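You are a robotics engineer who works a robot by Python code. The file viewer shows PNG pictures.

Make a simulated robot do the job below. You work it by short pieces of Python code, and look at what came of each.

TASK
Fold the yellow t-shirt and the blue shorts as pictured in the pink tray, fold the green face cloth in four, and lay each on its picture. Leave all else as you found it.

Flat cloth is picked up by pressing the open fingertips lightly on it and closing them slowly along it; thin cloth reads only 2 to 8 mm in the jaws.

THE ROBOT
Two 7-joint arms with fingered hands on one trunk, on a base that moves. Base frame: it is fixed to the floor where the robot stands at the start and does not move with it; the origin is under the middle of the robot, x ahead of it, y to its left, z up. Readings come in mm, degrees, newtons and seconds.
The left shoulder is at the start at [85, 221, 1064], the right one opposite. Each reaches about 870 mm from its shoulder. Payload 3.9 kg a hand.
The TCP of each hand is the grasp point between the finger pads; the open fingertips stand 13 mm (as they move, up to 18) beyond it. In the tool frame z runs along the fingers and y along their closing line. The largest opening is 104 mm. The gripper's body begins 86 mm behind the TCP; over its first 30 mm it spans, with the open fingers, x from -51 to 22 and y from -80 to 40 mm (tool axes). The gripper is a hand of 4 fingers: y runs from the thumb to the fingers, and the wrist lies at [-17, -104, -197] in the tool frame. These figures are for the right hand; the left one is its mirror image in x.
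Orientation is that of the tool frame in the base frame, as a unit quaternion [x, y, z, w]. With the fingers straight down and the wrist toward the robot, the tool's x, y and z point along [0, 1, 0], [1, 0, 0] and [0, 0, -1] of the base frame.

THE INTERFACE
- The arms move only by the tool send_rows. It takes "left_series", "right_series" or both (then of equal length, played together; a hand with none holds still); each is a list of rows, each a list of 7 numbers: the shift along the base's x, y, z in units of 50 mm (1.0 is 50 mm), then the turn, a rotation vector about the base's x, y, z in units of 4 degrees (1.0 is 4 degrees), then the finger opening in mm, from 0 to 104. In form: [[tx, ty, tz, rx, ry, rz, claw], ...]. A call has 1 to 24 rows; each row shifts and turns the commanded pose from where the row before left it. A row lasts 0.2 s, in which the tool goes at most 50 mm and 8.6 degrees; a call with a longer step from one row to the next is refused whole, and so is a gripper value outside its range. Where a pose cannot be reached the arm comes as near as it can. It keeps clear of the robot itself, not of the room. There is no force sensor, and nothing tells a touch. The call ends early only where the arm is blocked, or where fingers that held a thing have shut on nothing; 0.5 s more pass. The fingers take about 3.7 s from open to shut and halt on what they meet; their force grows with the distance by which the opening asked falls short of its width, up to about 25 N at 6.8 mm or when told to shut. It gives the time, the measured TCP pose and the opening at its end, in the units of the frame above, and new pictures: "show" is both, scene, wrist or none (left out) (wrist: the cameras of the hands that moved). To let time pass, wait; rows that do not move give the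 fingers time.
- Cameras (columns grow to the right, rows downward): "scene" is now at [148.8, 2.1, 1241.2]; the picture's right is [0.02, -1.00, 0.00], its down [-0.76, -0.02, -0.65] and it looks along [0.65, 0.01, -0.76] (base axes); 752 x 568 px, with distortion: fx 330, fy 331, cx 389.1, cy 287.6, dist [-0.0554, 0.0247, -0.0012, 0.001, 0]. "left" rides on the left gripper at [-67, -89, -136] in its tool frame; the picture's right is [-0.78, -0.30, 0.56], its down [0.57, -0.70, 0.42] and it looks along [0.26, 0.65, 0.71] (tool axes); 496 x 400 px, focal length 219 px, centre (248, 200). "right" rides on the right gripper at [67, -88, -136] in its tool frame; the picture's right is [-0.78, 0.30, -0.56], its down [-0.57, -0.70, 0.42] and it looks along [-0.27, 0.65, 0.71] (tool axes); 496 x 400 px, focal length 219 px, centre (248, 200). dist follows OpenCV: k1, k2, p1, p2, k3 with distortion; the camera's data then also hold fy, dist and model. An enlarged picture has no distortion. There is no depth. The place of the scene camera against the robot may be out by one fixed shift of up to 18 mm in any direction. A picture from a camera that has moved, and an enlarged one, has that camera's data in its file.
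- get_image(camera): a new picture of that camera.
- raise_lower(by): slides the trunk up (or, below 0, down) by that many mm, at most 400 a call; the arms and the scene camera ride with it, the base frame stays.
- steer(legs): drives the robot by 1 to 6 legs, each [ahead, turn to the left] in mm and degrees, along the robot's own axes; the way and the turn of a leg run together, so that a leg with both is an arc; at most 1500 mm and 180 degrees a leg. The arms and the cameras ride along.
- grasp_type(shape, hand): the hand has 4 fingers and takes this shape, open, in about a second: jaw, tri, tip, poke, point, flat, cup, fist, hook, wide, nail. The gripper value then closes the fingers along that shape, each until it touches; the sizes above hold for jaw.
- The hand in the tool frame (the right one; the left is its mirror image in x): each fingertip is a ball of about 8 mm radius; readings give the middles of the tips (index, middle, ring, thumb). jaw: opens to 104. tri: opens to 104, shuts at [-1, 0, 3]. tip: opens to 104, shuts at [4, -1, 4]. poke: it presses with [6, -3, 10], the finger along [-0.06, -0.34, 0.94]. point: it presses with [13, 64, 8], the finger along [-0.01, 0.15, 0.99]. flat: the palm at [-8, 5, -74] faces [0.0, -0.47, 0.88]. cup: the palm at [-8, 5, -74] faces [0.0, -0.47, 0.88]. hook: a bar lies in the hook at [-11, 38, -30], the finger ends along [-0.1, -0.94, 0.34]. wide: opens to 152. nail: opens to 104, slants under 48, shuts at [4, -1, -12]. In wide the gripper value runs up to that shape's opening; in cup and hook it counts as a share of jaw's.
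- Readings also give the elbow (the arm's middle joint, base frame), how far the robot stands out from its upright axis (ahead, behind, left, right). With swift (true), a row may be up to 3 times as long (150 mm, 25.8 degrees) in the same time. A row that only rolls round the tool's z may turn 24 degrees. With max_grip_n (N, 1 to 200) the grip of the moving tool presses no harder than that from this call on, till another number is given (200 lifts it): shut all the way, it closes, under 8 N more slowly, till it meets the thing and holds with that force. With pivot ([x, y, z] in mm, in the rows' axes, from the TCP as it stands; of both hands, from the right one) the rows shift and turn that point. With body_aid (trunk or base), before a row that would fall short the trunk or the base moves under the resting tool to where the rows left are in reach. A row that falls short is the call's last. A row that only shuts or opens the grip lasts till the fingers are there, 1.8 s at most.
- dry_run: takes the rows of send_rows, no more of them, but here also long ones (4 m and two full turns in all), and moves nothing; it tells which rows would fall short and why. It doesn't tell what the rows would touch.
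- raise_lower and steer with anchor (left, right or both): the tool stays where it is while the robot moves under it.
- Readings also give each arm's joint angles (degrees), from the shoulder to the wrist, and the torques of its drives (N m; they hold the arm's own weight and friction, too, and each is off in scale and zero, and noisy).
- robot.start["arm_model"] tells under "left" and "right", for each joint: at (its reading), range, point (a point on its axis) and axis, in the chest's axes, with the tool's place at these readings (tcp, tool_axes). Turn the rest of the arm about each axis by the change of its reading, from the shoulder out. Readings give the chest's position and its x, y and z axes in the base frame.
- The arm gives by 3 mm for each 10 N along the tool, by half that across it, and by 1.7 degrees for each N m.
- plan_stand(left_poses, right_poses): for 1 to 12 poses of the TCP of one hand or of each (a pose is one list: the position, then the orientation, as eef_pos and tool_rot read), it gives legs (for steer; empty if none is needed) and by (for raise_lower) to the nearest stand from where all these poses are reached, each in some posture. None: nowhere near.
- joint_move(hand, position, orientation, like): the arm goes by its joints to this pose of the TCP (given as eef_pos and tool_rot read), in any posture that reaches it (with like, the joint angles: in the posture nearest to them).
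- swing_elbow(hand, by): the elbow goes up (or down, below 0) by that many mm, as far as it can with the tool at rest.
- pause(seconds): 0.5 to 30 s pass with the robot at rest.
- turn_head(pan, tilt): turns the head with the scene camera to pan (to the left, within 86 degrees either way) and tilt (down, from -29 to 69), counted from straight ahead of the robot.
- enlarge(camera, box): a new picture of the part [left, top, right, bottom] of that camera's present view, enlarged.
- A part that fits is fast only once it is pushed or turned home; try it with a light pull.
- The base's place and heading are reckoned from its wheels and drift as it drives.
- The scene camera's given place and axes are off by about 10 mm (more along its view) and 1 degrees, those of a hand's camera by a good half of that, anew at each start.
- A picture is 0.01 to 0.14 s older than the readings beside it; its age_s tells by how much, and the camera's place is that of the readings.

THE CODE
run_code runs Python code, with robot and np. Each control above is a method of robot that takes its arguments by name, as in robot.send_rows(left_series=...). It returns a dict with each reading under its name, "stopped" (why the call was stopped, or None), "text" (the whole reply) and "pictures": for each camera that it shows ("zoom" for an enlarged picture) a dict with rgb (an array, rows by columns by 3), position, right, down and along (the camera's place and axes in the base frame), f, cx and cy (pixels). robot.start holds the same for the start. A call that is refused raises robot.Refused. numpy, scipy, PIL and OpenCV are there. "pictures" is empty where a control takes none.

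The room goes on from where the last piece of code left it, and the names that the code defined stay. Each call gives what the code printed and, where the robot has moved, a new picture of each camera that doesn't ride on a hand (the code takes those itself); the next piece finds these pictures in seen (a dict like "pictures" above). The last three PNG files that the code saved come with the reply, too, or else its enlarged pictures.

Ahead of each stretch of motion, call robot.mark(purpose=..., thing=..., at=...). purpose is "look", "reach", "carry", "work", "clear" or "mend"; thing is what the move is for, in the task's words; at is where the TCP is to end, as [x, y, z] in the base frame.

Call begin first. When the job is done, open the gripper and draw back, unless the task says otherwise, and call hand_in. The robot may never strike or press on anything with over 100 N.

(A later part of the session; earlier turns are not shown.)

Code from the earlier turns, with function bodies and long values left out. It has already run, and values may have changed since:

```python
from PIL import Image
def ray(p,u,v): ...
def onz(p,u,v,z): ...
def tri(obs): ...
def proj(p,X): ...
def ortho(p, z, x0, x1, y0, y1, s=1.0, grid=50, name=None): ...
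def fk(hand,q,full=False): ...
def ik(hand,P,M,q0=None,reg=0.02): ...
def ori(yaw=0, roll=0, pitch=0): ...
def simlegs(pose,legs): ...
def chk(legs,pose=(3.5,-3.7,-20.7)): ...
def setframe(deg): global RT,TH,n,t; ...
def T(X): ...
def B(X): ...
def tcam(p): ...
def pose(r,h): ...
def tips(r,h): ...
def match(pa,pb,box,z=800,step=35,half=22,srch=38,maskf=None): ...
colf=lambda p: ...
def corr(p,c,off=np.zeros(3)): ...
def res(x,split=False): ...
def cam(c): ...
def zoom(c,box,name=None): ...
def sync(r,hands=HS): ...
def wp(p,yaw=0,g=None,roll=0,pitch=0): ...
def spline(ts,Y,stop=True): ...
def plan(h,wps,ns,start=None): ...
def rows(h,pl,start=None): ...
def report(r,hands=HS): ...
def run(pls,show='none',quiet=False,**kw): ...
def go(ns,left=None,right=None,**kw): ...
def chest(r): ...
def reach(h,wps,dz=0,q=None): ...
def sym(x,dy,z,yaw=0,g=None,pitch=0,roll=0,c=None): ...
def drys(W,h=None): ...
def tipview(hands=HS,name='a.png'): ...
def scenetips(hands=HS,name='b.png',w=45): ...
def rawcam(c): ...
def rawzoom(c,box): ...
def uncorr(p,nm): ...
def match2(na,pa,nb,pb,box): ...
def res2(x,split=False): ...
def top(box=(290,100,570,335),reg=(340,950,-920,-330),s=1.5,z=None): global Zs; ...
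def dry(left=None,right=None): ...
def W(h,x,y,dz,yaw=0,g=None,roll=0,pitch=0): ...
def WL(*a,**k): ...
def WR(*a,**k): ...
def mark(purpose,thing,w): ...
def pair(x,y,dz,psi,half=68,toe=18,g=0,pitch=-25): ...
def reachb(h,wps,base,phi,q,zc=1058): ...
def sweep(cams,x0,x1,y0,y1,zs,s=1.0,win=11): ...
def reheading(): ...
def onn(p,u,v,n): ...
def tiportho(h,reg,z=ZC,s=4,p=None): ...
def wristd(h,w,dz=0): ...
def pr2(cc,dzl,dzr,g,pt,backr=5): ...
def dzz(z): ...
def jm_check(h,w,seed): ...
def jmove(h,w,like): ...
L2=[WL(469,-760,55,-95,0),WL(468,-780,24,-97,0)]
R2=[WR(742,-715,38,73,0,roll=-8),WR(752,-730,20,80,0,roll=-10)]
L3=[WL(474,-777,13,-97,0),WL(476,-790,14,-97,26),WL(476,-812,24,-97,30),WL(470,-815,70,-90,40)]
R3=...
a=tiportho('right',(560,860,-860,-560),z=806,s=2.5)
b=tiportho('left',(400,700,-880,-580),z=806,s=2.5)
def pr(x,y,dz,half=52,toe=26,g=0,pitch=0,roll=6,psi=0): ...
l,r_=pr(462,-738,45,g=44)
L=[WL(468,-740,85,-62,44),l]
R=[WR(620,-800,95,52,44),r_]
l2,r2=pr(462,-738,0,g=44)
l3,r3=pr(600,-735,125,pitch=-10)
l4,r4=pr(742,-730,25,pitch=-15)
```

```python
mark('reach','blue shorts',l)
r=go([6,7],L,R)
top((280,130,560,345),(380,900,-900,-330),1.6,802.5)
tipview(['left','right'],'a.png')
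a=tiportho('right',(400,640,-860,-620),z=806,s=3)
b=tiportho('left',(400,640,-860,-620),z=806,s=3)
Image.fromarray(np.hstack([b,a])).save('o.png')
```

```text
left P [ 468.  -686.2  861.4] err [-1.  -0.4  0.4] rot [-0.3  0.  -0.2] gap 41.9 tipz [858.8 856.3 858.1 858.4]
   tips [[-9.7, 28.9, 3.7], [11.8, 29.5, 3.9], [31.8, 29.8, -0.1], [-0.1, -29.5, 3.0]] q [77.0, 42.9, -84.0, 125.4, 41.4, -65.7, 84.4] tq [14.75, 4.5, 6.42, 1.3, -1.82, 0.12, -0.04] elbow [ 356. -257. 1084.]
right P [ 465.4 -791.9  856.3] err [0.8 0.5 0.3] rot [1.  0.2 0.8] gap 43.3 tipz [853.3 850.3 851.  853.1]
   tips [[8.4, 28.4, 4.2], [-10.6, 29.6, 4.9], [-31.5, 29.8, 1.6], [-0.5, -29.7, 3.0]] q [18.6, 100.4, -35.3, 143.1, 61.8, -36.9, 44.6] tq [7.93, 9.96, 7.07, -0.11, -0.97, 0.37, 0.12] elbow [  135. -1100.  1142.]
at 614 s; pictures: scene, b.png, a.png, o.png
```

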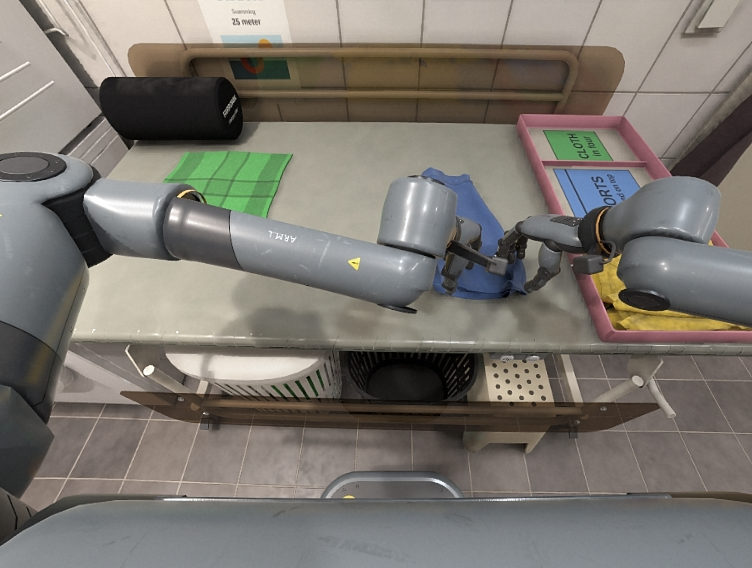

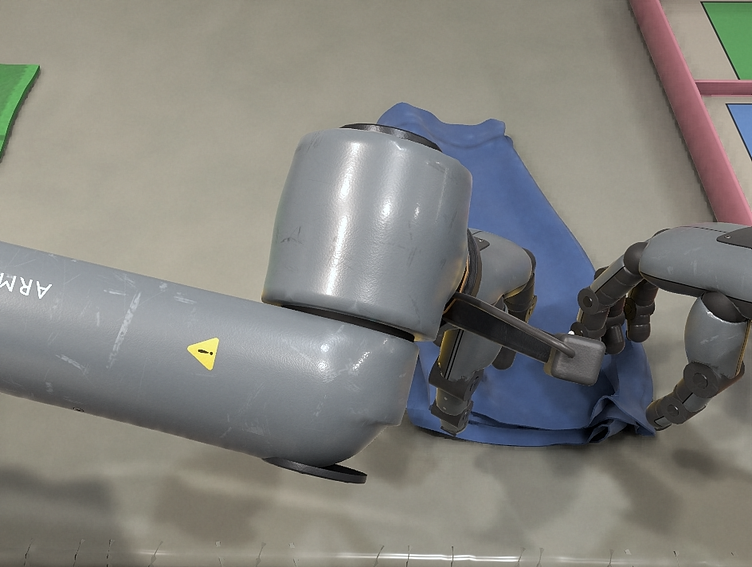

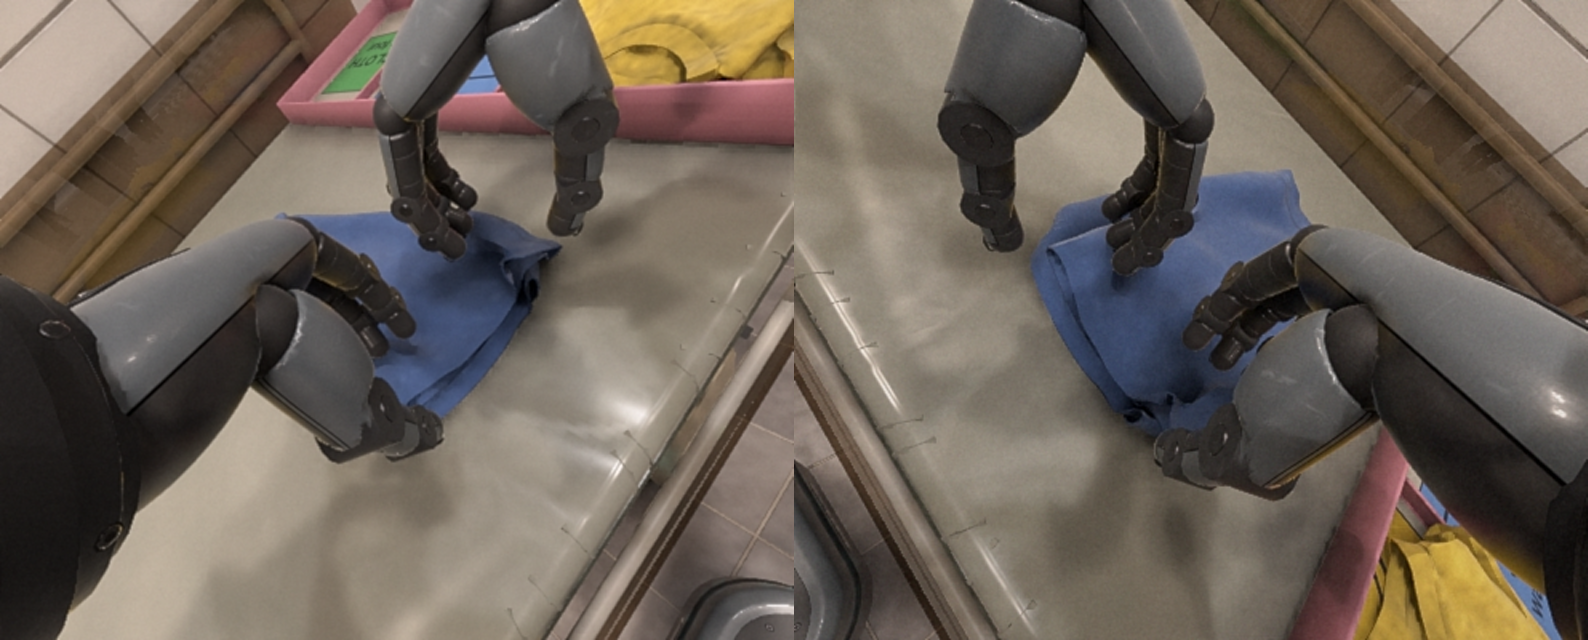

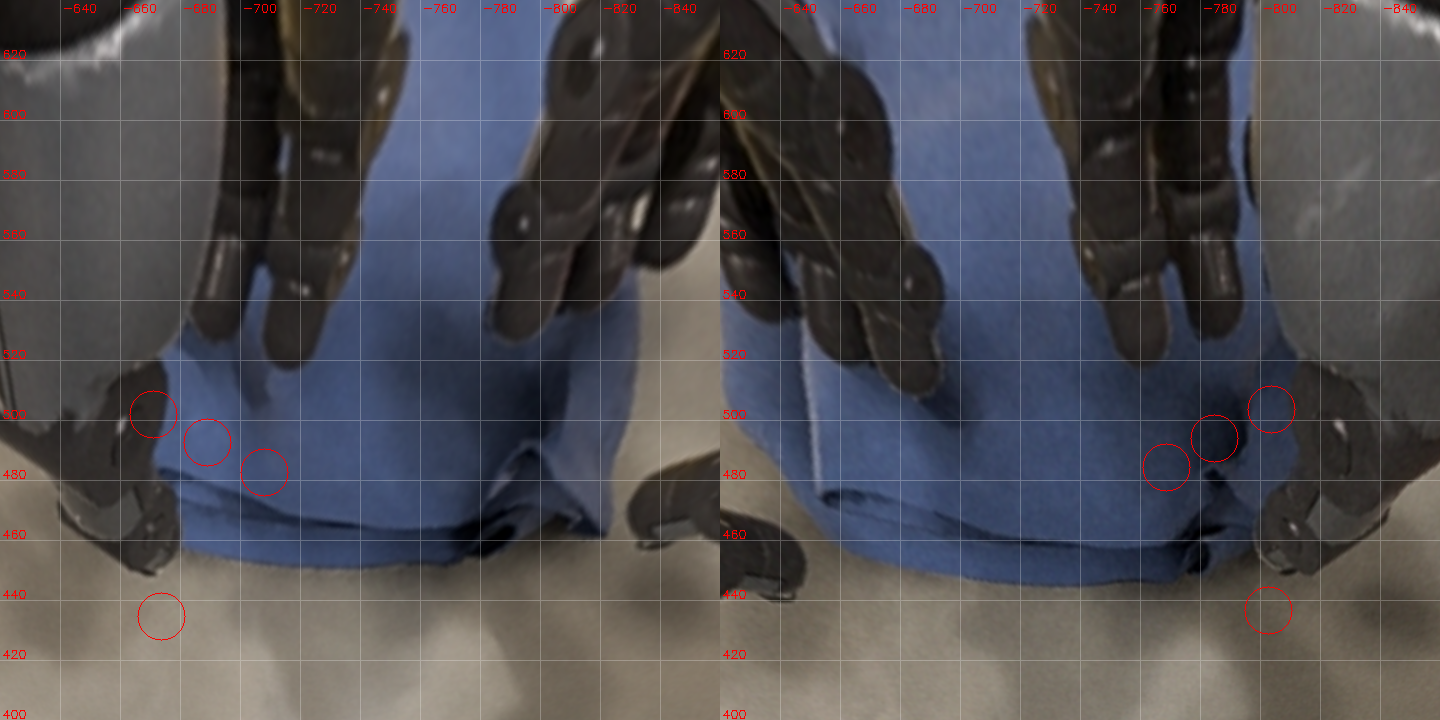

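```python
L=[WL(476,-687,14,-24,54,pitch=-5,roll=-3),WL(477,-687,0,-24,54,pitch=-5,roll=-3)]
R=[WR(470,-786,14,24,54,pitch=-5,roll=3),WR(470,-786,-0.5,24,54,pitch=-5,roll=3)]
if dry(L,R):
    mark('reach','blue shorts',L[-1])
    r=go([3,3],L,R)
tipview(['left','right'],'a.png')
a=tiportho('right',(400,640,-860,-620),z=806,s=3)
b=tiportho('left',(400,640,-860,-620),z=806,s=3)
Image.fromarray(np.hstack([b,a])).save('o.png')
```

```text
every row is in reach
left P [ 483.5 -687.5  818.3] err [-0.5 -0.7  2.3] rot [-0.2 -0.1 -0.2] gap 53.3 tipz [818.  817.3 819.7 812.1]
   tips [[-10.1, 33.4, 3.9], [10.7, 34.8, 3.5], [33.5, 34.9, -0.1], [-0.4, -35.5, 3.1]] q [72.4, 38.9, -89.3, 120.8, 26.8, -66.3, 89.0] tq [12.31, 2.12, 4.85, 1.41, -1.03, 0.11, -0.13] elbow [ 355. -268. 1053.]
right P [ 473.8 -788.3  813.2] err [1.3 0.2 2.7] rot [0.9 0.1 0.8] gap 52.4 tipz [813.2 811.4 814.1 807.4]
   tips [[9.7, 33.8, 3.8], [-10.8, 35.0, 4.3], [-32.5, 35.2, 0.2], [0.2, -34.4, 2.7]] q [10.3, 90.8, -38.8, 140.2, 34.8, -37.1, 55.1] tq [6.32, 9.6, 5.0, 2.42, -0.73, 0.13, 0.09] elbow [  133. -1103.  1087.]
at 615 s; pictures: scene, a.png, o.png
```

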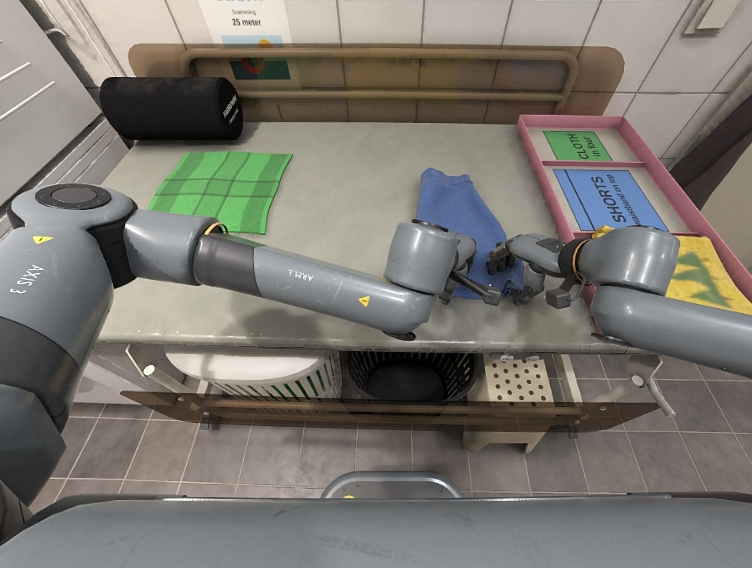

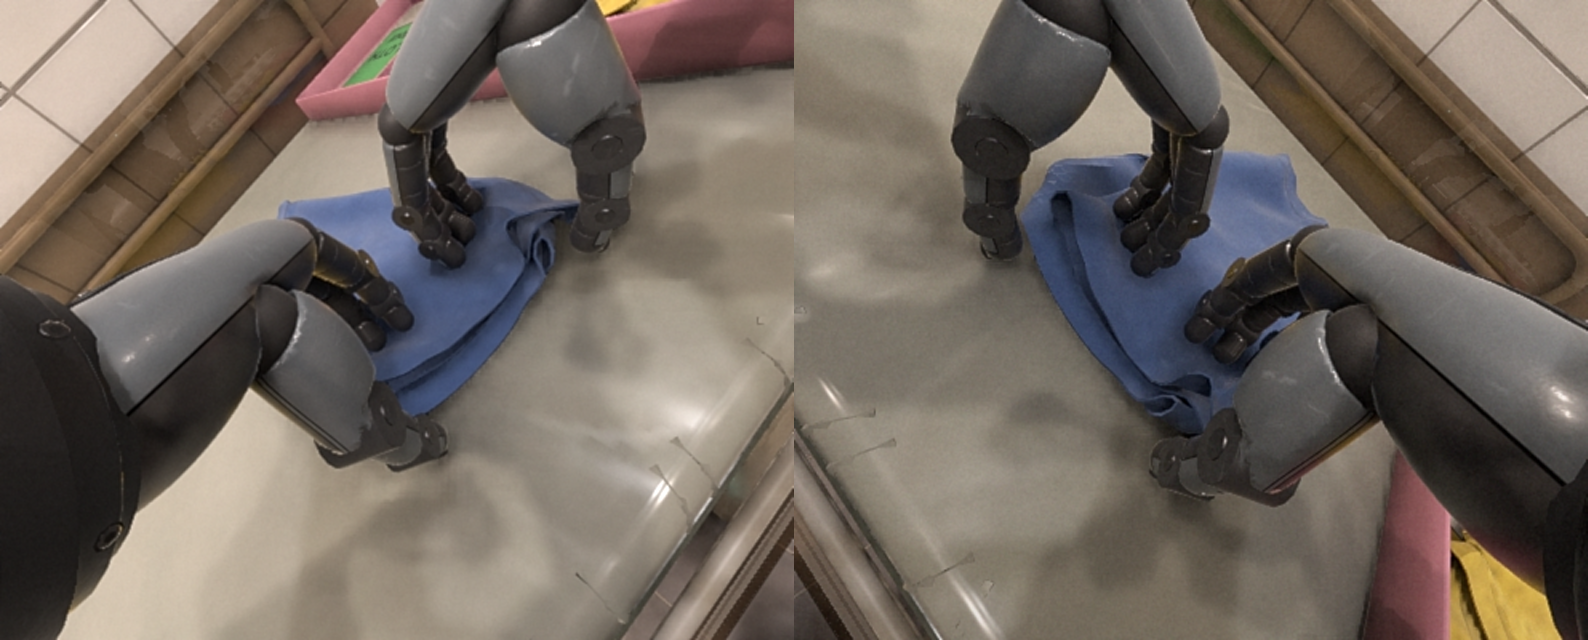

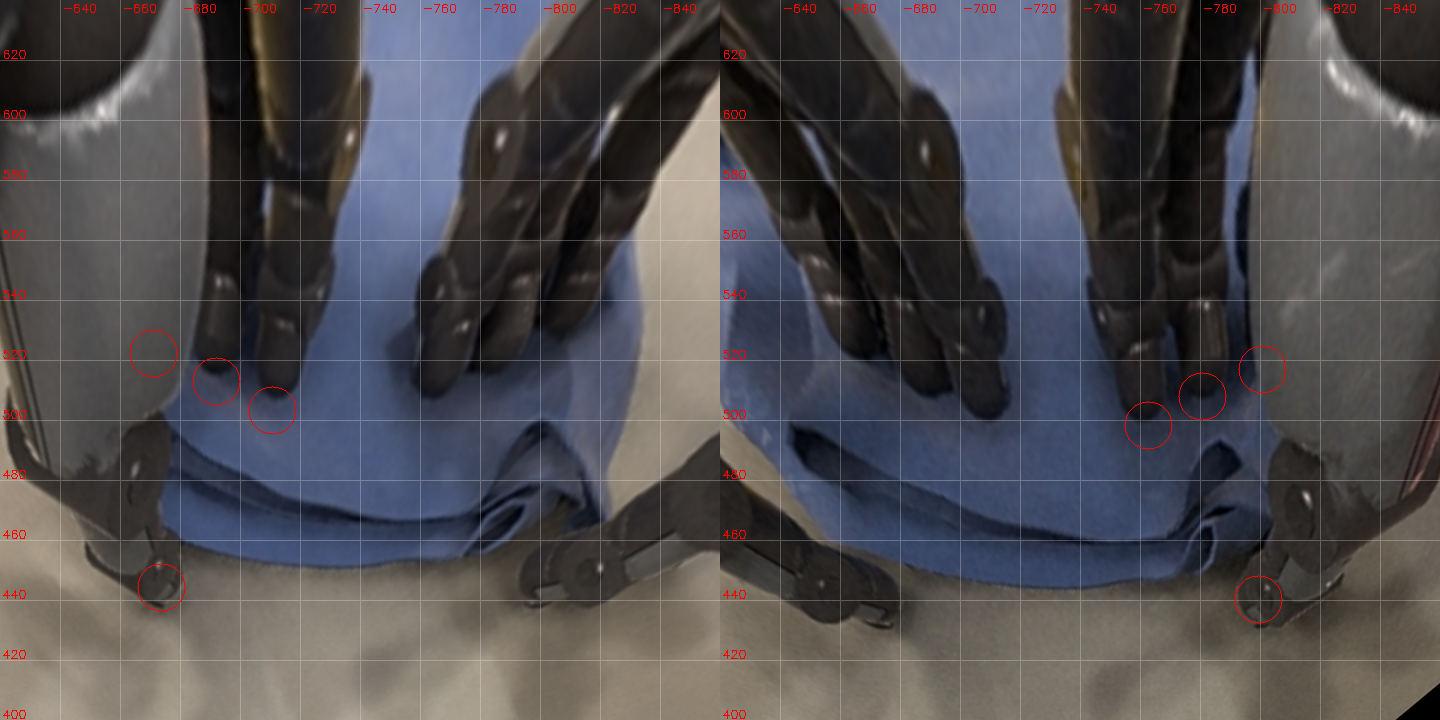

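```python
L=[WL(485,-690,-3.5,-24,0,pitch=-3,roll=-3)]*2
R=[WR(478,-783,-4,24,0,pitch=-3,roll=3)]*2
r=go([11,3],L,R)
tipview(['left','right'],'a.png')
z1=zoom('right',(90,90,340,340),'b.png')
z2=zoom('left',(170,90,420,340),'o.png')
```

```text
left P [ 491.1 -691.2  818.5] err [-0.9 -1.4  6. ] rot [-0.6 -0.7 -0.3] gap 9.8 tipz [816.1 815.2 816.9 819.2]
   tips [[-8.5, 13.3, 3.8], [11.1, 13.7, 3.6], [30.1, 10.5, 0.6], [-0.5, -1.5, -0.8]] q [73.8, 38.0, -89.2, 118.5, 30.1, -64.9, 87.7] tq [10.47, 3.75, 2.32, 1.36, 0.96, -0.42, -0.2] elbow [ 359. -274. 1059.]
right P [ 481.1 -784.7  812.3] err [0.6 0.8 5.3] rot [ 1.  -0.7  0.9] gap 9.9 tipz [809.1 810.1 811.1 811.9]
   tips [[8.6, 13.0, 4.7], [-10.8, 14.0, 2.5], [-30.2, 9.7, 0.0], [1.2, -3.6, 0.2]] q [14.5, 87.9, -41.0, 138.6, 38.4, -40.3, 51.8] tq [4.7, 11.18, 3.93, 0.87, -0.11, -0.52, 0.03] elbow [  144. -1101.  1076.]
at 619 s; pictures: scene, a.png, b.png, o.png
```

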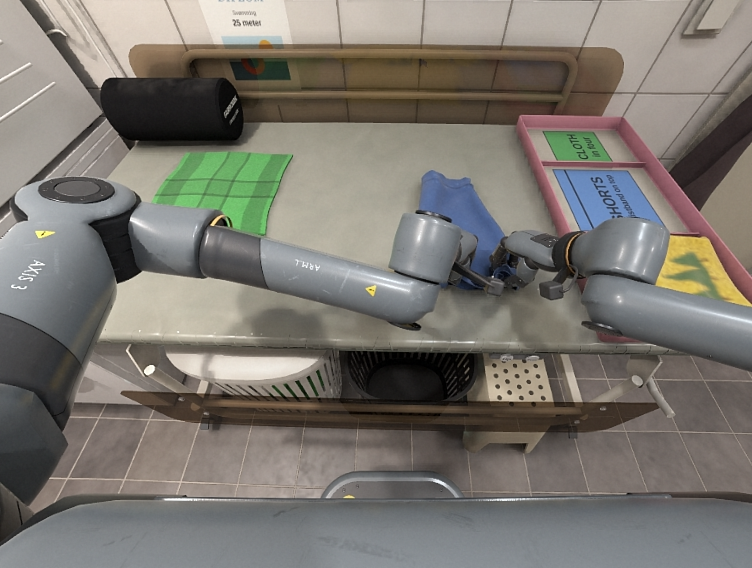

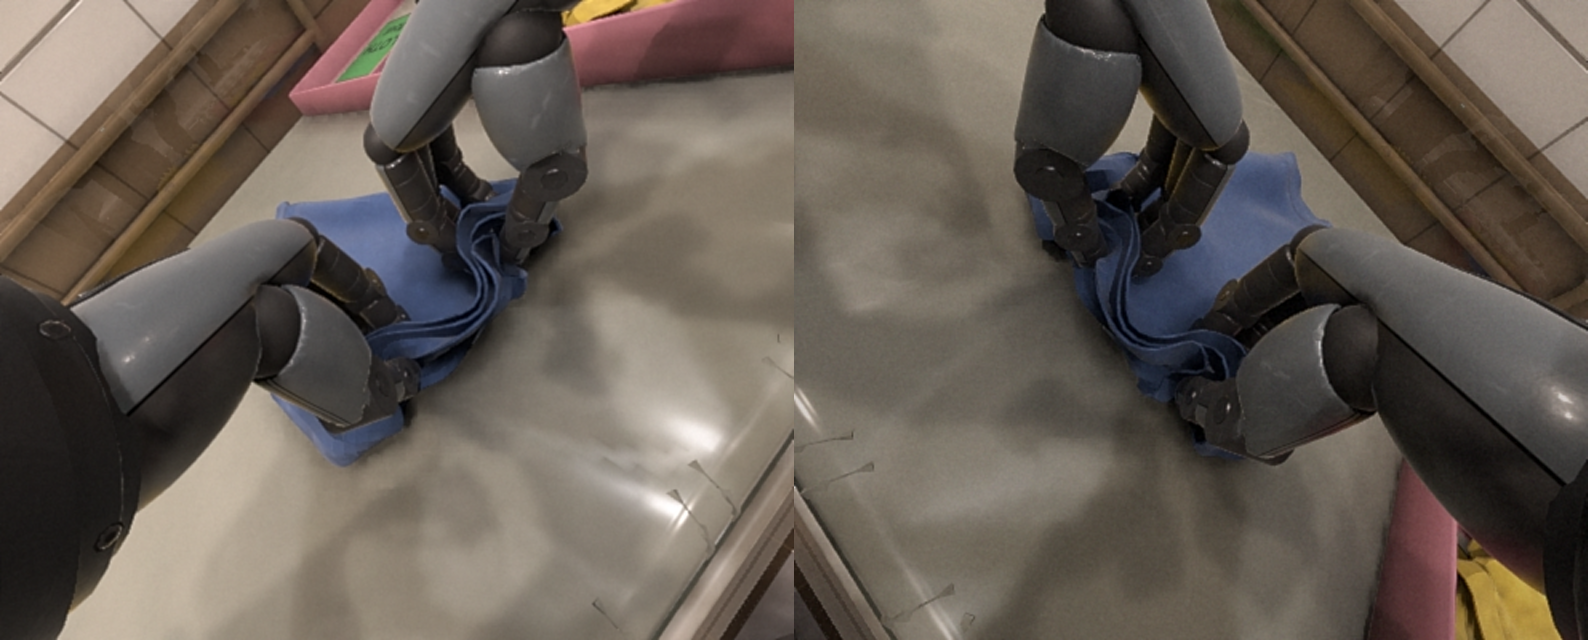

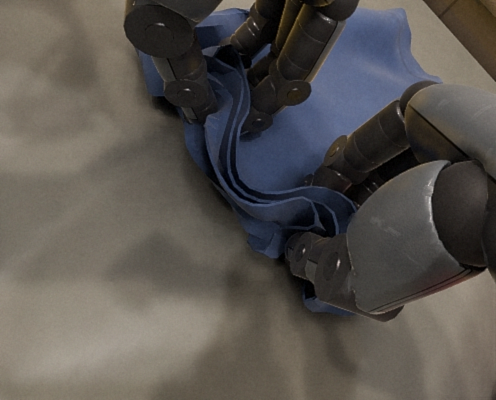

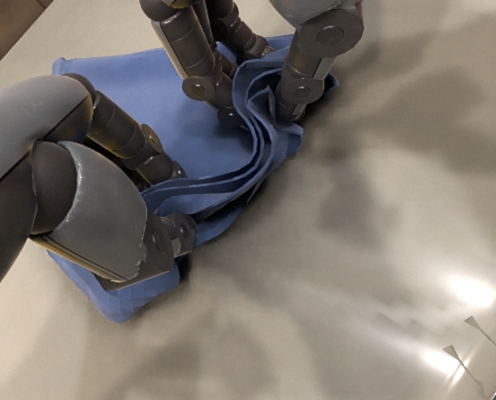

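```python
L=[WL(492,-688,30,-24,0,pitch=-3,roll=-3),WL(515,-684,70,-24,0,pitch=-5,roll=-3)]
R=[WR(486,-786,30,24,0,pitch=-3,roll=3),WR(509,-787,70,24,0,pitch=-5,roll=3)]
mark('work','blue shorts',WL(742,-680,25,-24))
r=go([3,3],L,R)
top((280,130,560,345),(380,900,-900,-330),1.6,802.5)
tipview(['left','right'],'a.png')
```

```text
left P [ 521.  -685.6  887.1] err [-1.  -1.8  1.1] rot [-0.1  0.1 -0.4] gap 8.5 tipz [884.9 884.7 885.5 887.8]
   tips [[-8.5, 13.3, 3.8], [10.4, 11.7, 2.8], [30.1, 8.5, 0.7], [-0.5, -1.5, -0.8]] q [80.2, 42.0, -83.3, 119.4, 40.7, -65.1, 82.5] tq [15.16, 7.36, 6.07, -0.07, -1.66, -0.62, -0.26] elbow [ 360. -266. 1099.]
right P [ 512.4 -788.4  881.7] err [0.9 1.  0.7] rot [1.  0.  0.6] gap 7.8 tipz [878.8 877.9 879.3 881.2]
   tips [[8.6, 13.0, 4.7], [-11.2, 13.0, 4.3], [-29.6, 7.0, 1.0], [1.2, -3.6, 0.2]] q [23.4, 93.2, -35.6, 138.8, 55.6, -42.1, 47.2] tq [7.88, 12.98, 8.06, -1.35, -1.56, -0.22, 0.01] elbow [  154. -1099.  1113.]
at 621 s; pictures: scene, b.png, o.png, a.png
```

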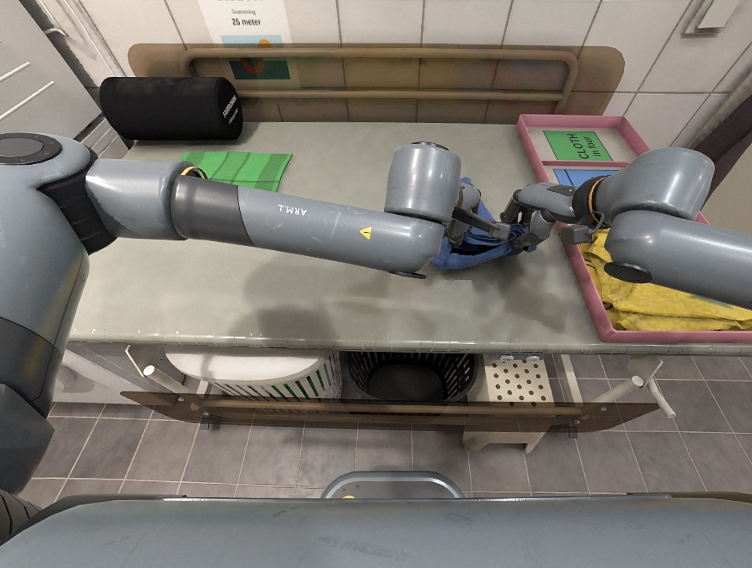

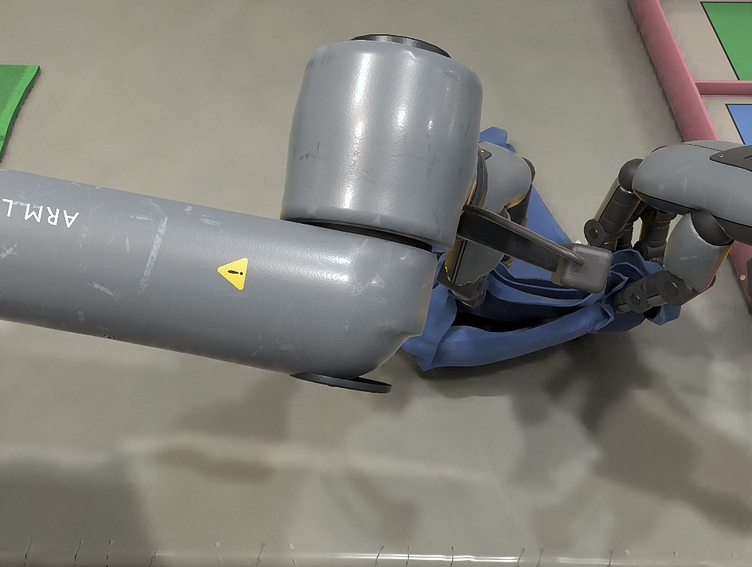

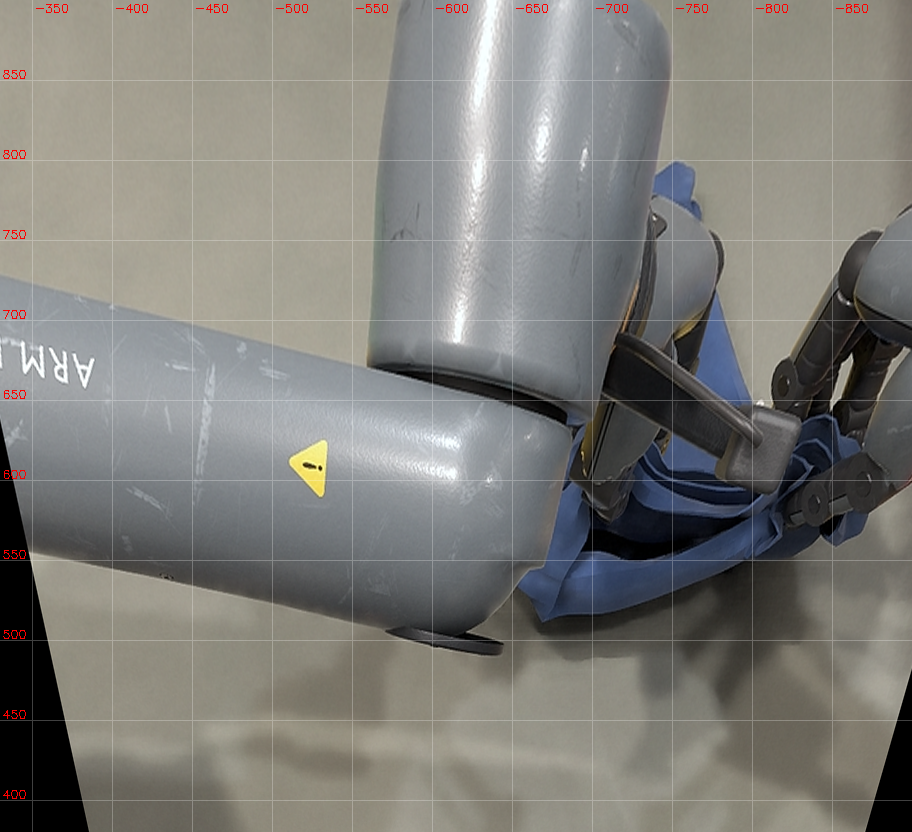

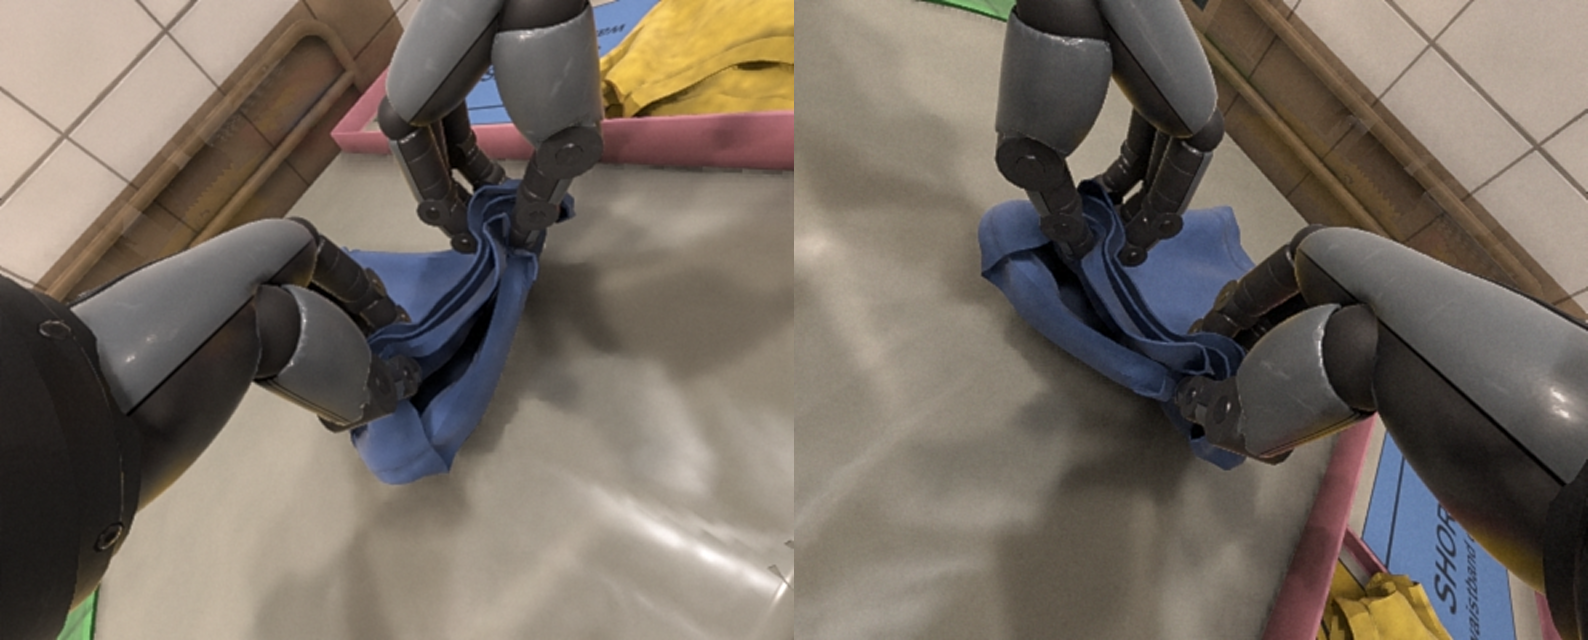

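```python
L=[WL(562,-680,100,-24,0,pitch=-8,roll=-3),WL(622,-676,108,-24,0,pitch=-12,roll=-3),WL(682,-673,86,-24,0,pitch=-17,roll=-3),WL(722,-672,52,-24,0,pitch=-20,roll=-3)]
R=[WR(558,-786,100,24,0,pitch=-8,roll=3),WR(618,-783,108,24,0,pitch=-12,roll=3),WR(678,-781,86,24,0,pitch=-17,roll=3),WR(718,-780,52,24,0,pitch=-20,roll=3)]
if dry(L,R):
    r=go([3,3,3,3],L,R)
top((280,130,560,345),(380,900,-900,-330),1.6,802.5)
tipview(['left','right'],'a.png')
```

```text
every row is in reach
left P [ 728.4 -672.7  868.5] err [-0.6 -0.9  0.5] rot [-0.1 -0.1 -0.3] gap 8.4 tipz [870.  869.3 869.2 868.8]
   tips [[-8.5, 13.3, 3.8], [10.4, 11.7, 2.8], [30.1, 8.5, 0.7], [-0.5, -1.5, -0.8]] q [75.4, 30.7, -82.6, 79.0, 28.8, -37.4, 72.8] tq [18.78, 6.42, 6.54, -0.54, -1.48, 0.01, -0.17] elbow [ 369. -311. 1056.]
right P [ 721.  -781.5  863.6] err [0.5 1.  0.6] rot [0.6 0.2 0.9] gap 7.8 tipz [864.2 863.3 863.2 862.7]
   tips [[8.6, 13.0, 4.7], [-11.2, 13.0, 4.3], [-29.6, 7.0, 1.0], [0.8, -2.8, 0.0]] q [42.1, 60.7, -46.6, 97.4, 51.2, -33.4, 28.7] tq [14.1, 11.85, 9.33, 2.49, -1.4, 0.57, 0.14] elbow [  267. -1031.  1009.]
at 624 s; pictures: scene, b.png, o.png, a.png
```

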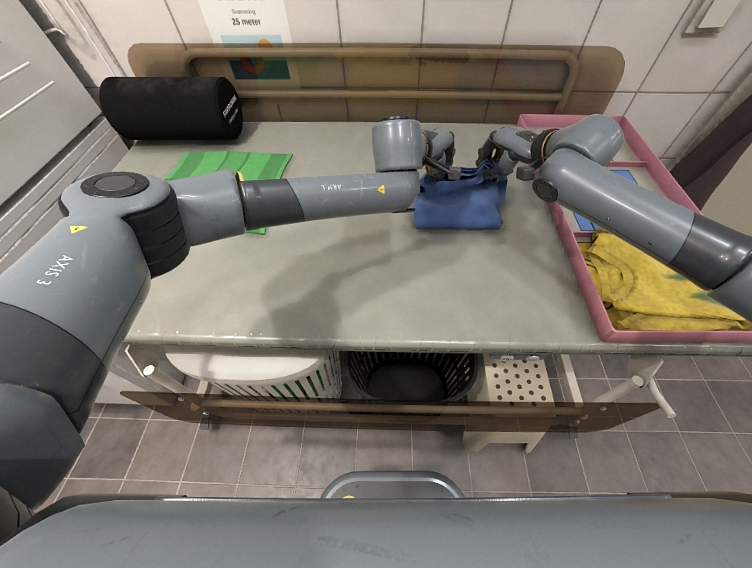

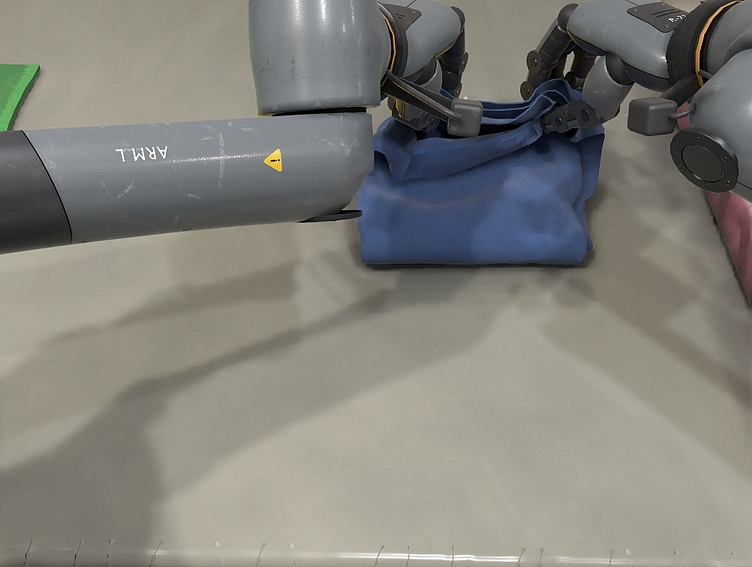

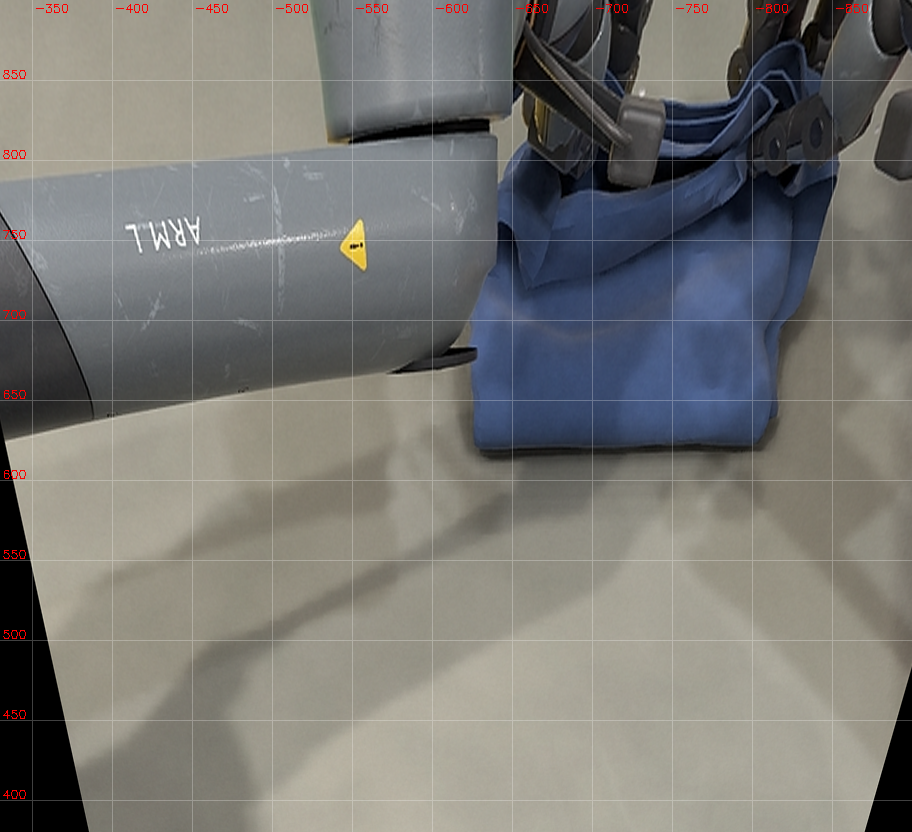

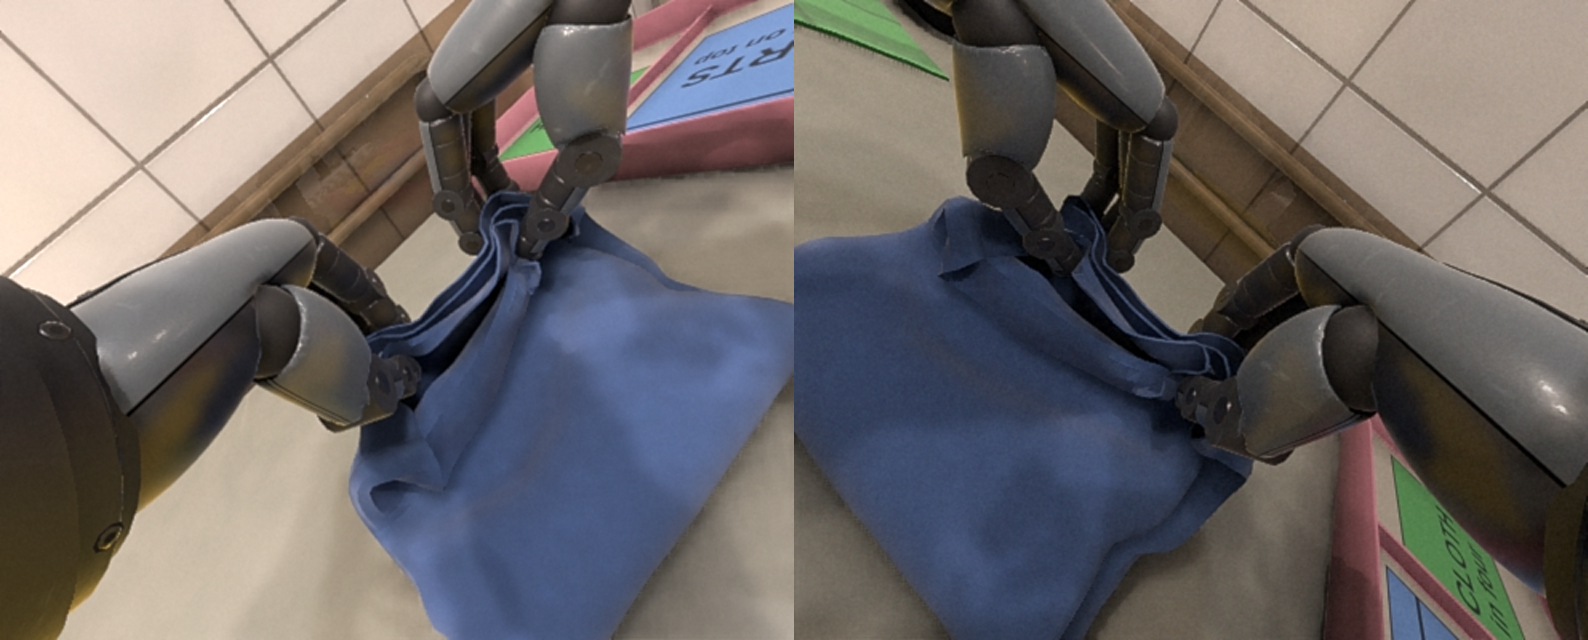

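```python
L=[WL(726,-672,20,-24,0,pitch=-20,roll=-3),WL(738,-675,19,-24,26,pitch=-18,roll=-3),WL(766,-680,24,-24,32,pitch=-15,roll=-3),WL(770,-660,62,-24,32,pitch=-15,roll=-3)]
R=[WR(724,-780,20,24,0,pitch=-20,roll=3)]*4
if dry(L,R):
    mark('work','blue shorts',L[0])
    r=go([3,4,3,3],L,R)
top((330,130,550,295),(550,860,-880,-560),2.5,812)
tipview(['left','right'],'a.png')
```

```text
every row is in reach
left P [ 776.  -661.   877.9] err [-0.9 -1.1 -0.1] rot [-0.3 -0.2 -0.3] gap 32.3 tipz [880.4 879.4 882.3 868.3]
   tips [[-9.2, 23.3, 4.3], [11.1, 23.2, 4.1], [32.4, 24.2, 0.1], [-0.3, -25.5, 3.0]] q [83.9, 25.0, -87.6, 63.3, 53.2, -31.9, 56.8] tq [21.25, 7.16, 5.92, -0.9, -1.34, 0.4, -0.13] elbow [ 381. -351. 1089.]
right P [ 727.5 -782.4  831.3] err [ 1.  -0.   0.3] rot [0.5 0.1 0.9] gap 7.8 tipz [831.9 831.  830.9 830.4]
   tips [[8.6, 13.0, 4.7], [-11.2, 13.0, 4.3], [-29.6, 7.0, 1.0], [0.8, -2.8, 0.0]] q [40.8, 57.6, -47.9, 93.3, 49.2, -30.5, 27.5] tq [14.38, 9.15, 8.92, 3.37, -1.07, 0.66, 0.17] elbow [  269. -1022.   994.]
at 627 s; pictures: scene, b.png, o.png, a.png
```

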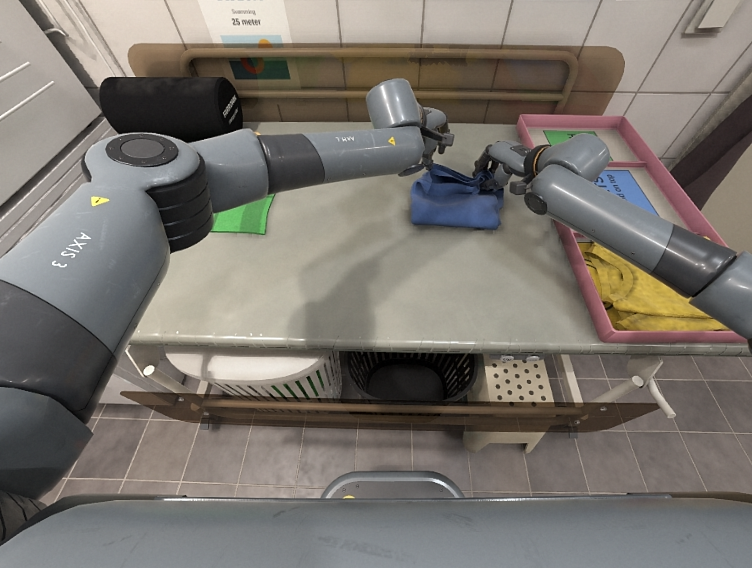

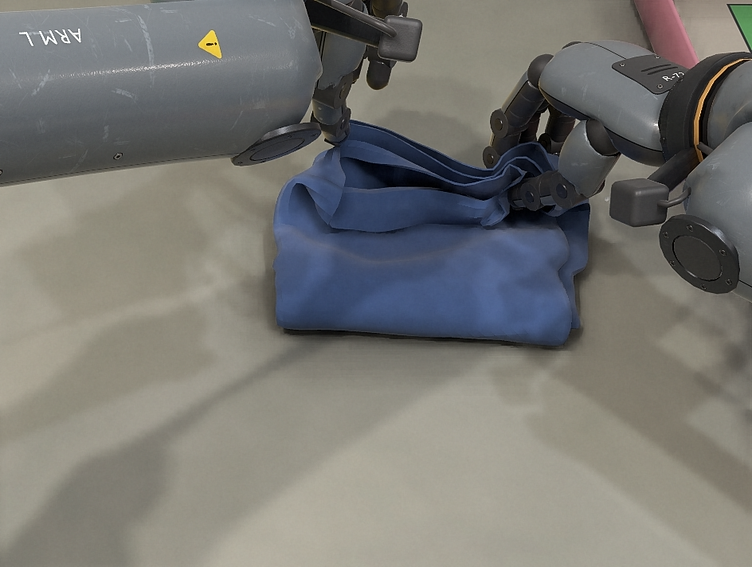

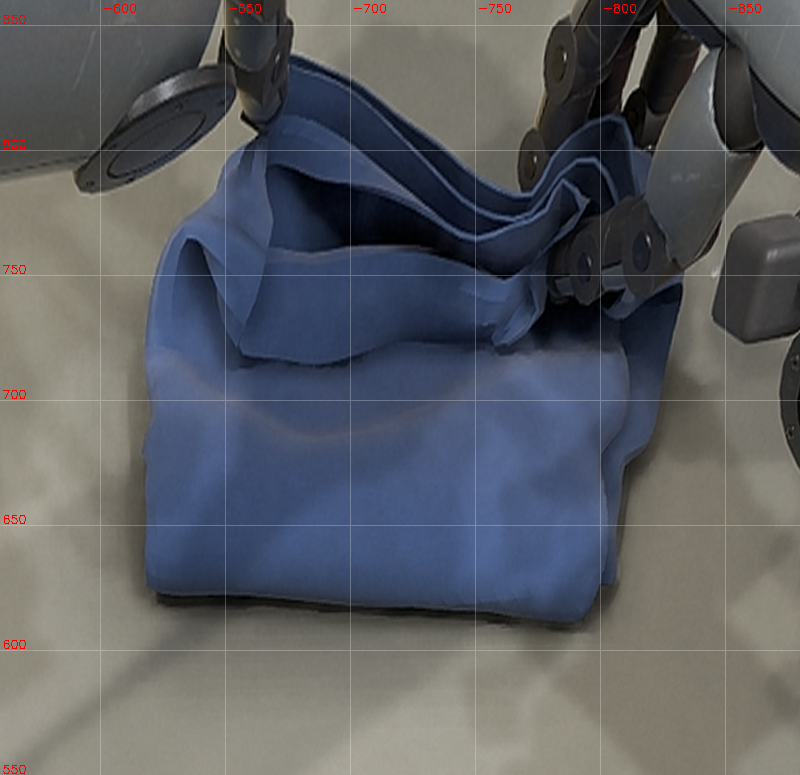

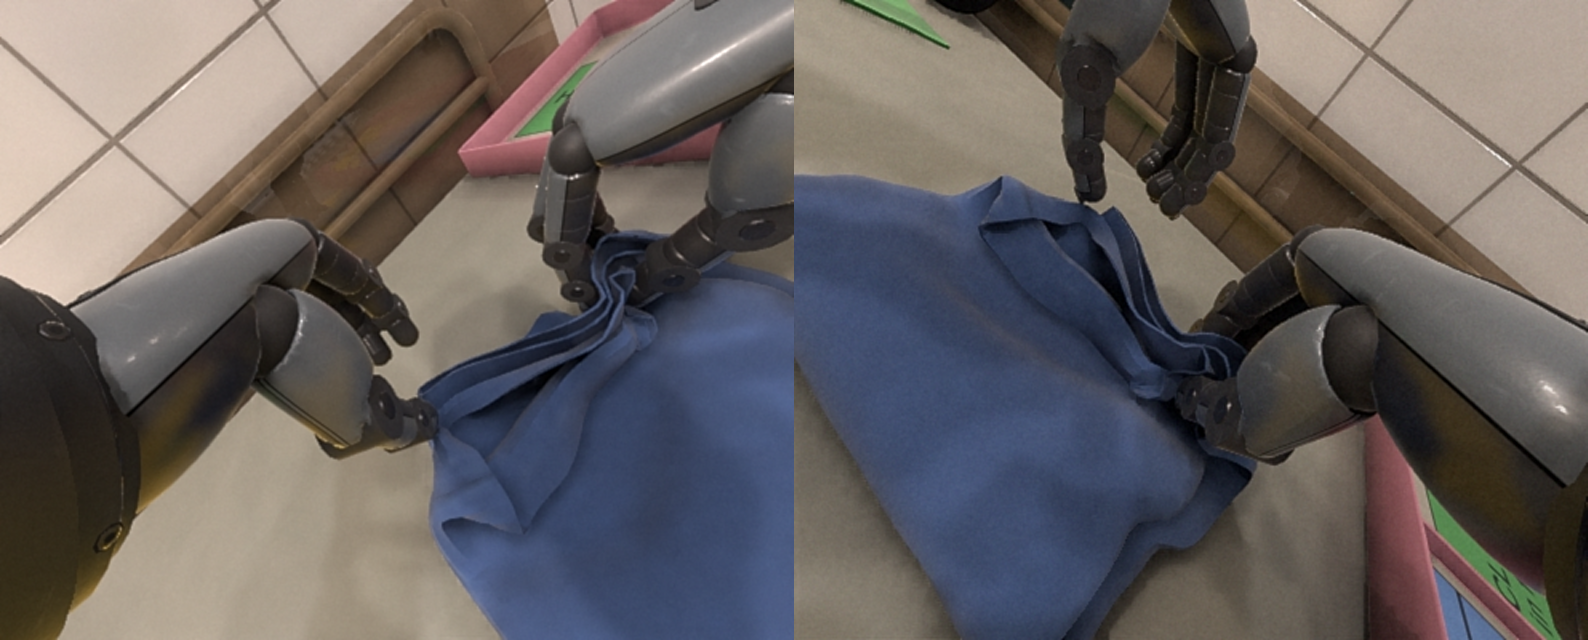

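```python
z1=zoom('right',(110,70,270,200),'b.png')
z2=zoom('left',(200,200,340,340),'o.png')
z3=zoom('scene',(400,140,470,200),'a.png')
```

```text
at 627 s; pictures: b.png, o.png, a.png
```

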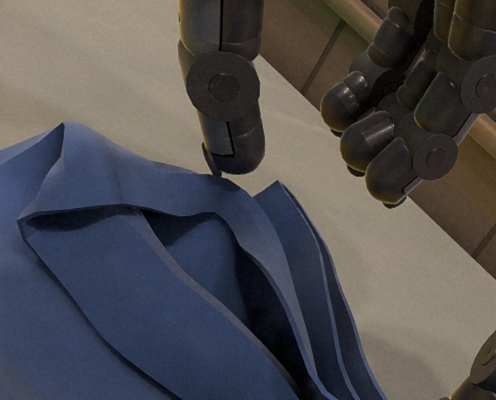

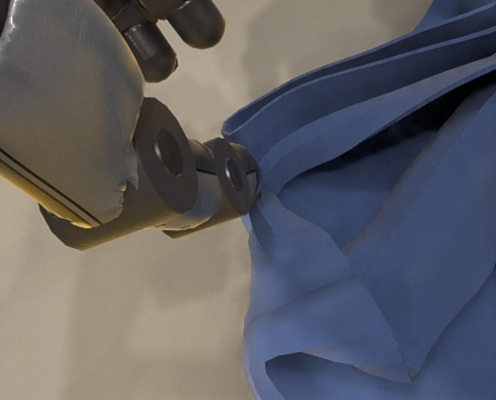

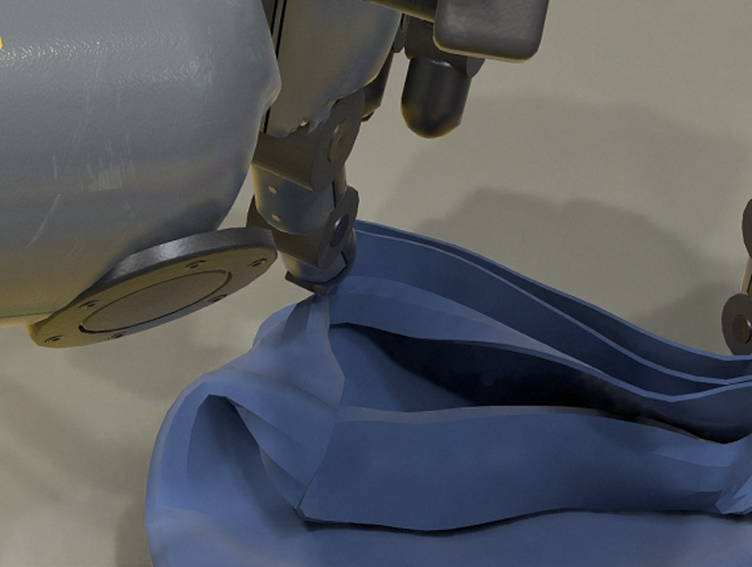

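```python
L=[WL(752,-650,92,-24,32,pitch=-15,roll=-3)]
mark('clear','blue shorts',L[0])
r=go([3],L,None)
top((330,130,550,295),(550,860,-880,-560),2.5,812)
tipview(['left','right'],'a.png')
```

```text
left P [ 758.8 -650.3  907.7] err [-0.2 -0.4 -0.3] rot [-0.4 -0.2 -0.2] gap 32.3 tipz [910.3 909.2 912.1 898.1]
   tips [[-9.2, 23.3, 4.3], [11.1, 23.2, 4.1], [32.4, 24.2, 0.1], [-0.3, -25.5, 3.0]] q [84.9, 31.5, -85.6, 73.1, 51.7, -36.0, 59.0] tq [20.84, 5.96, 6.47, -0.83, -1.2, 0.56, -0.16] elbow [ 377. -322. 1104.]
at 628 s; pictures: scene, b.png, o.png, a.png
```

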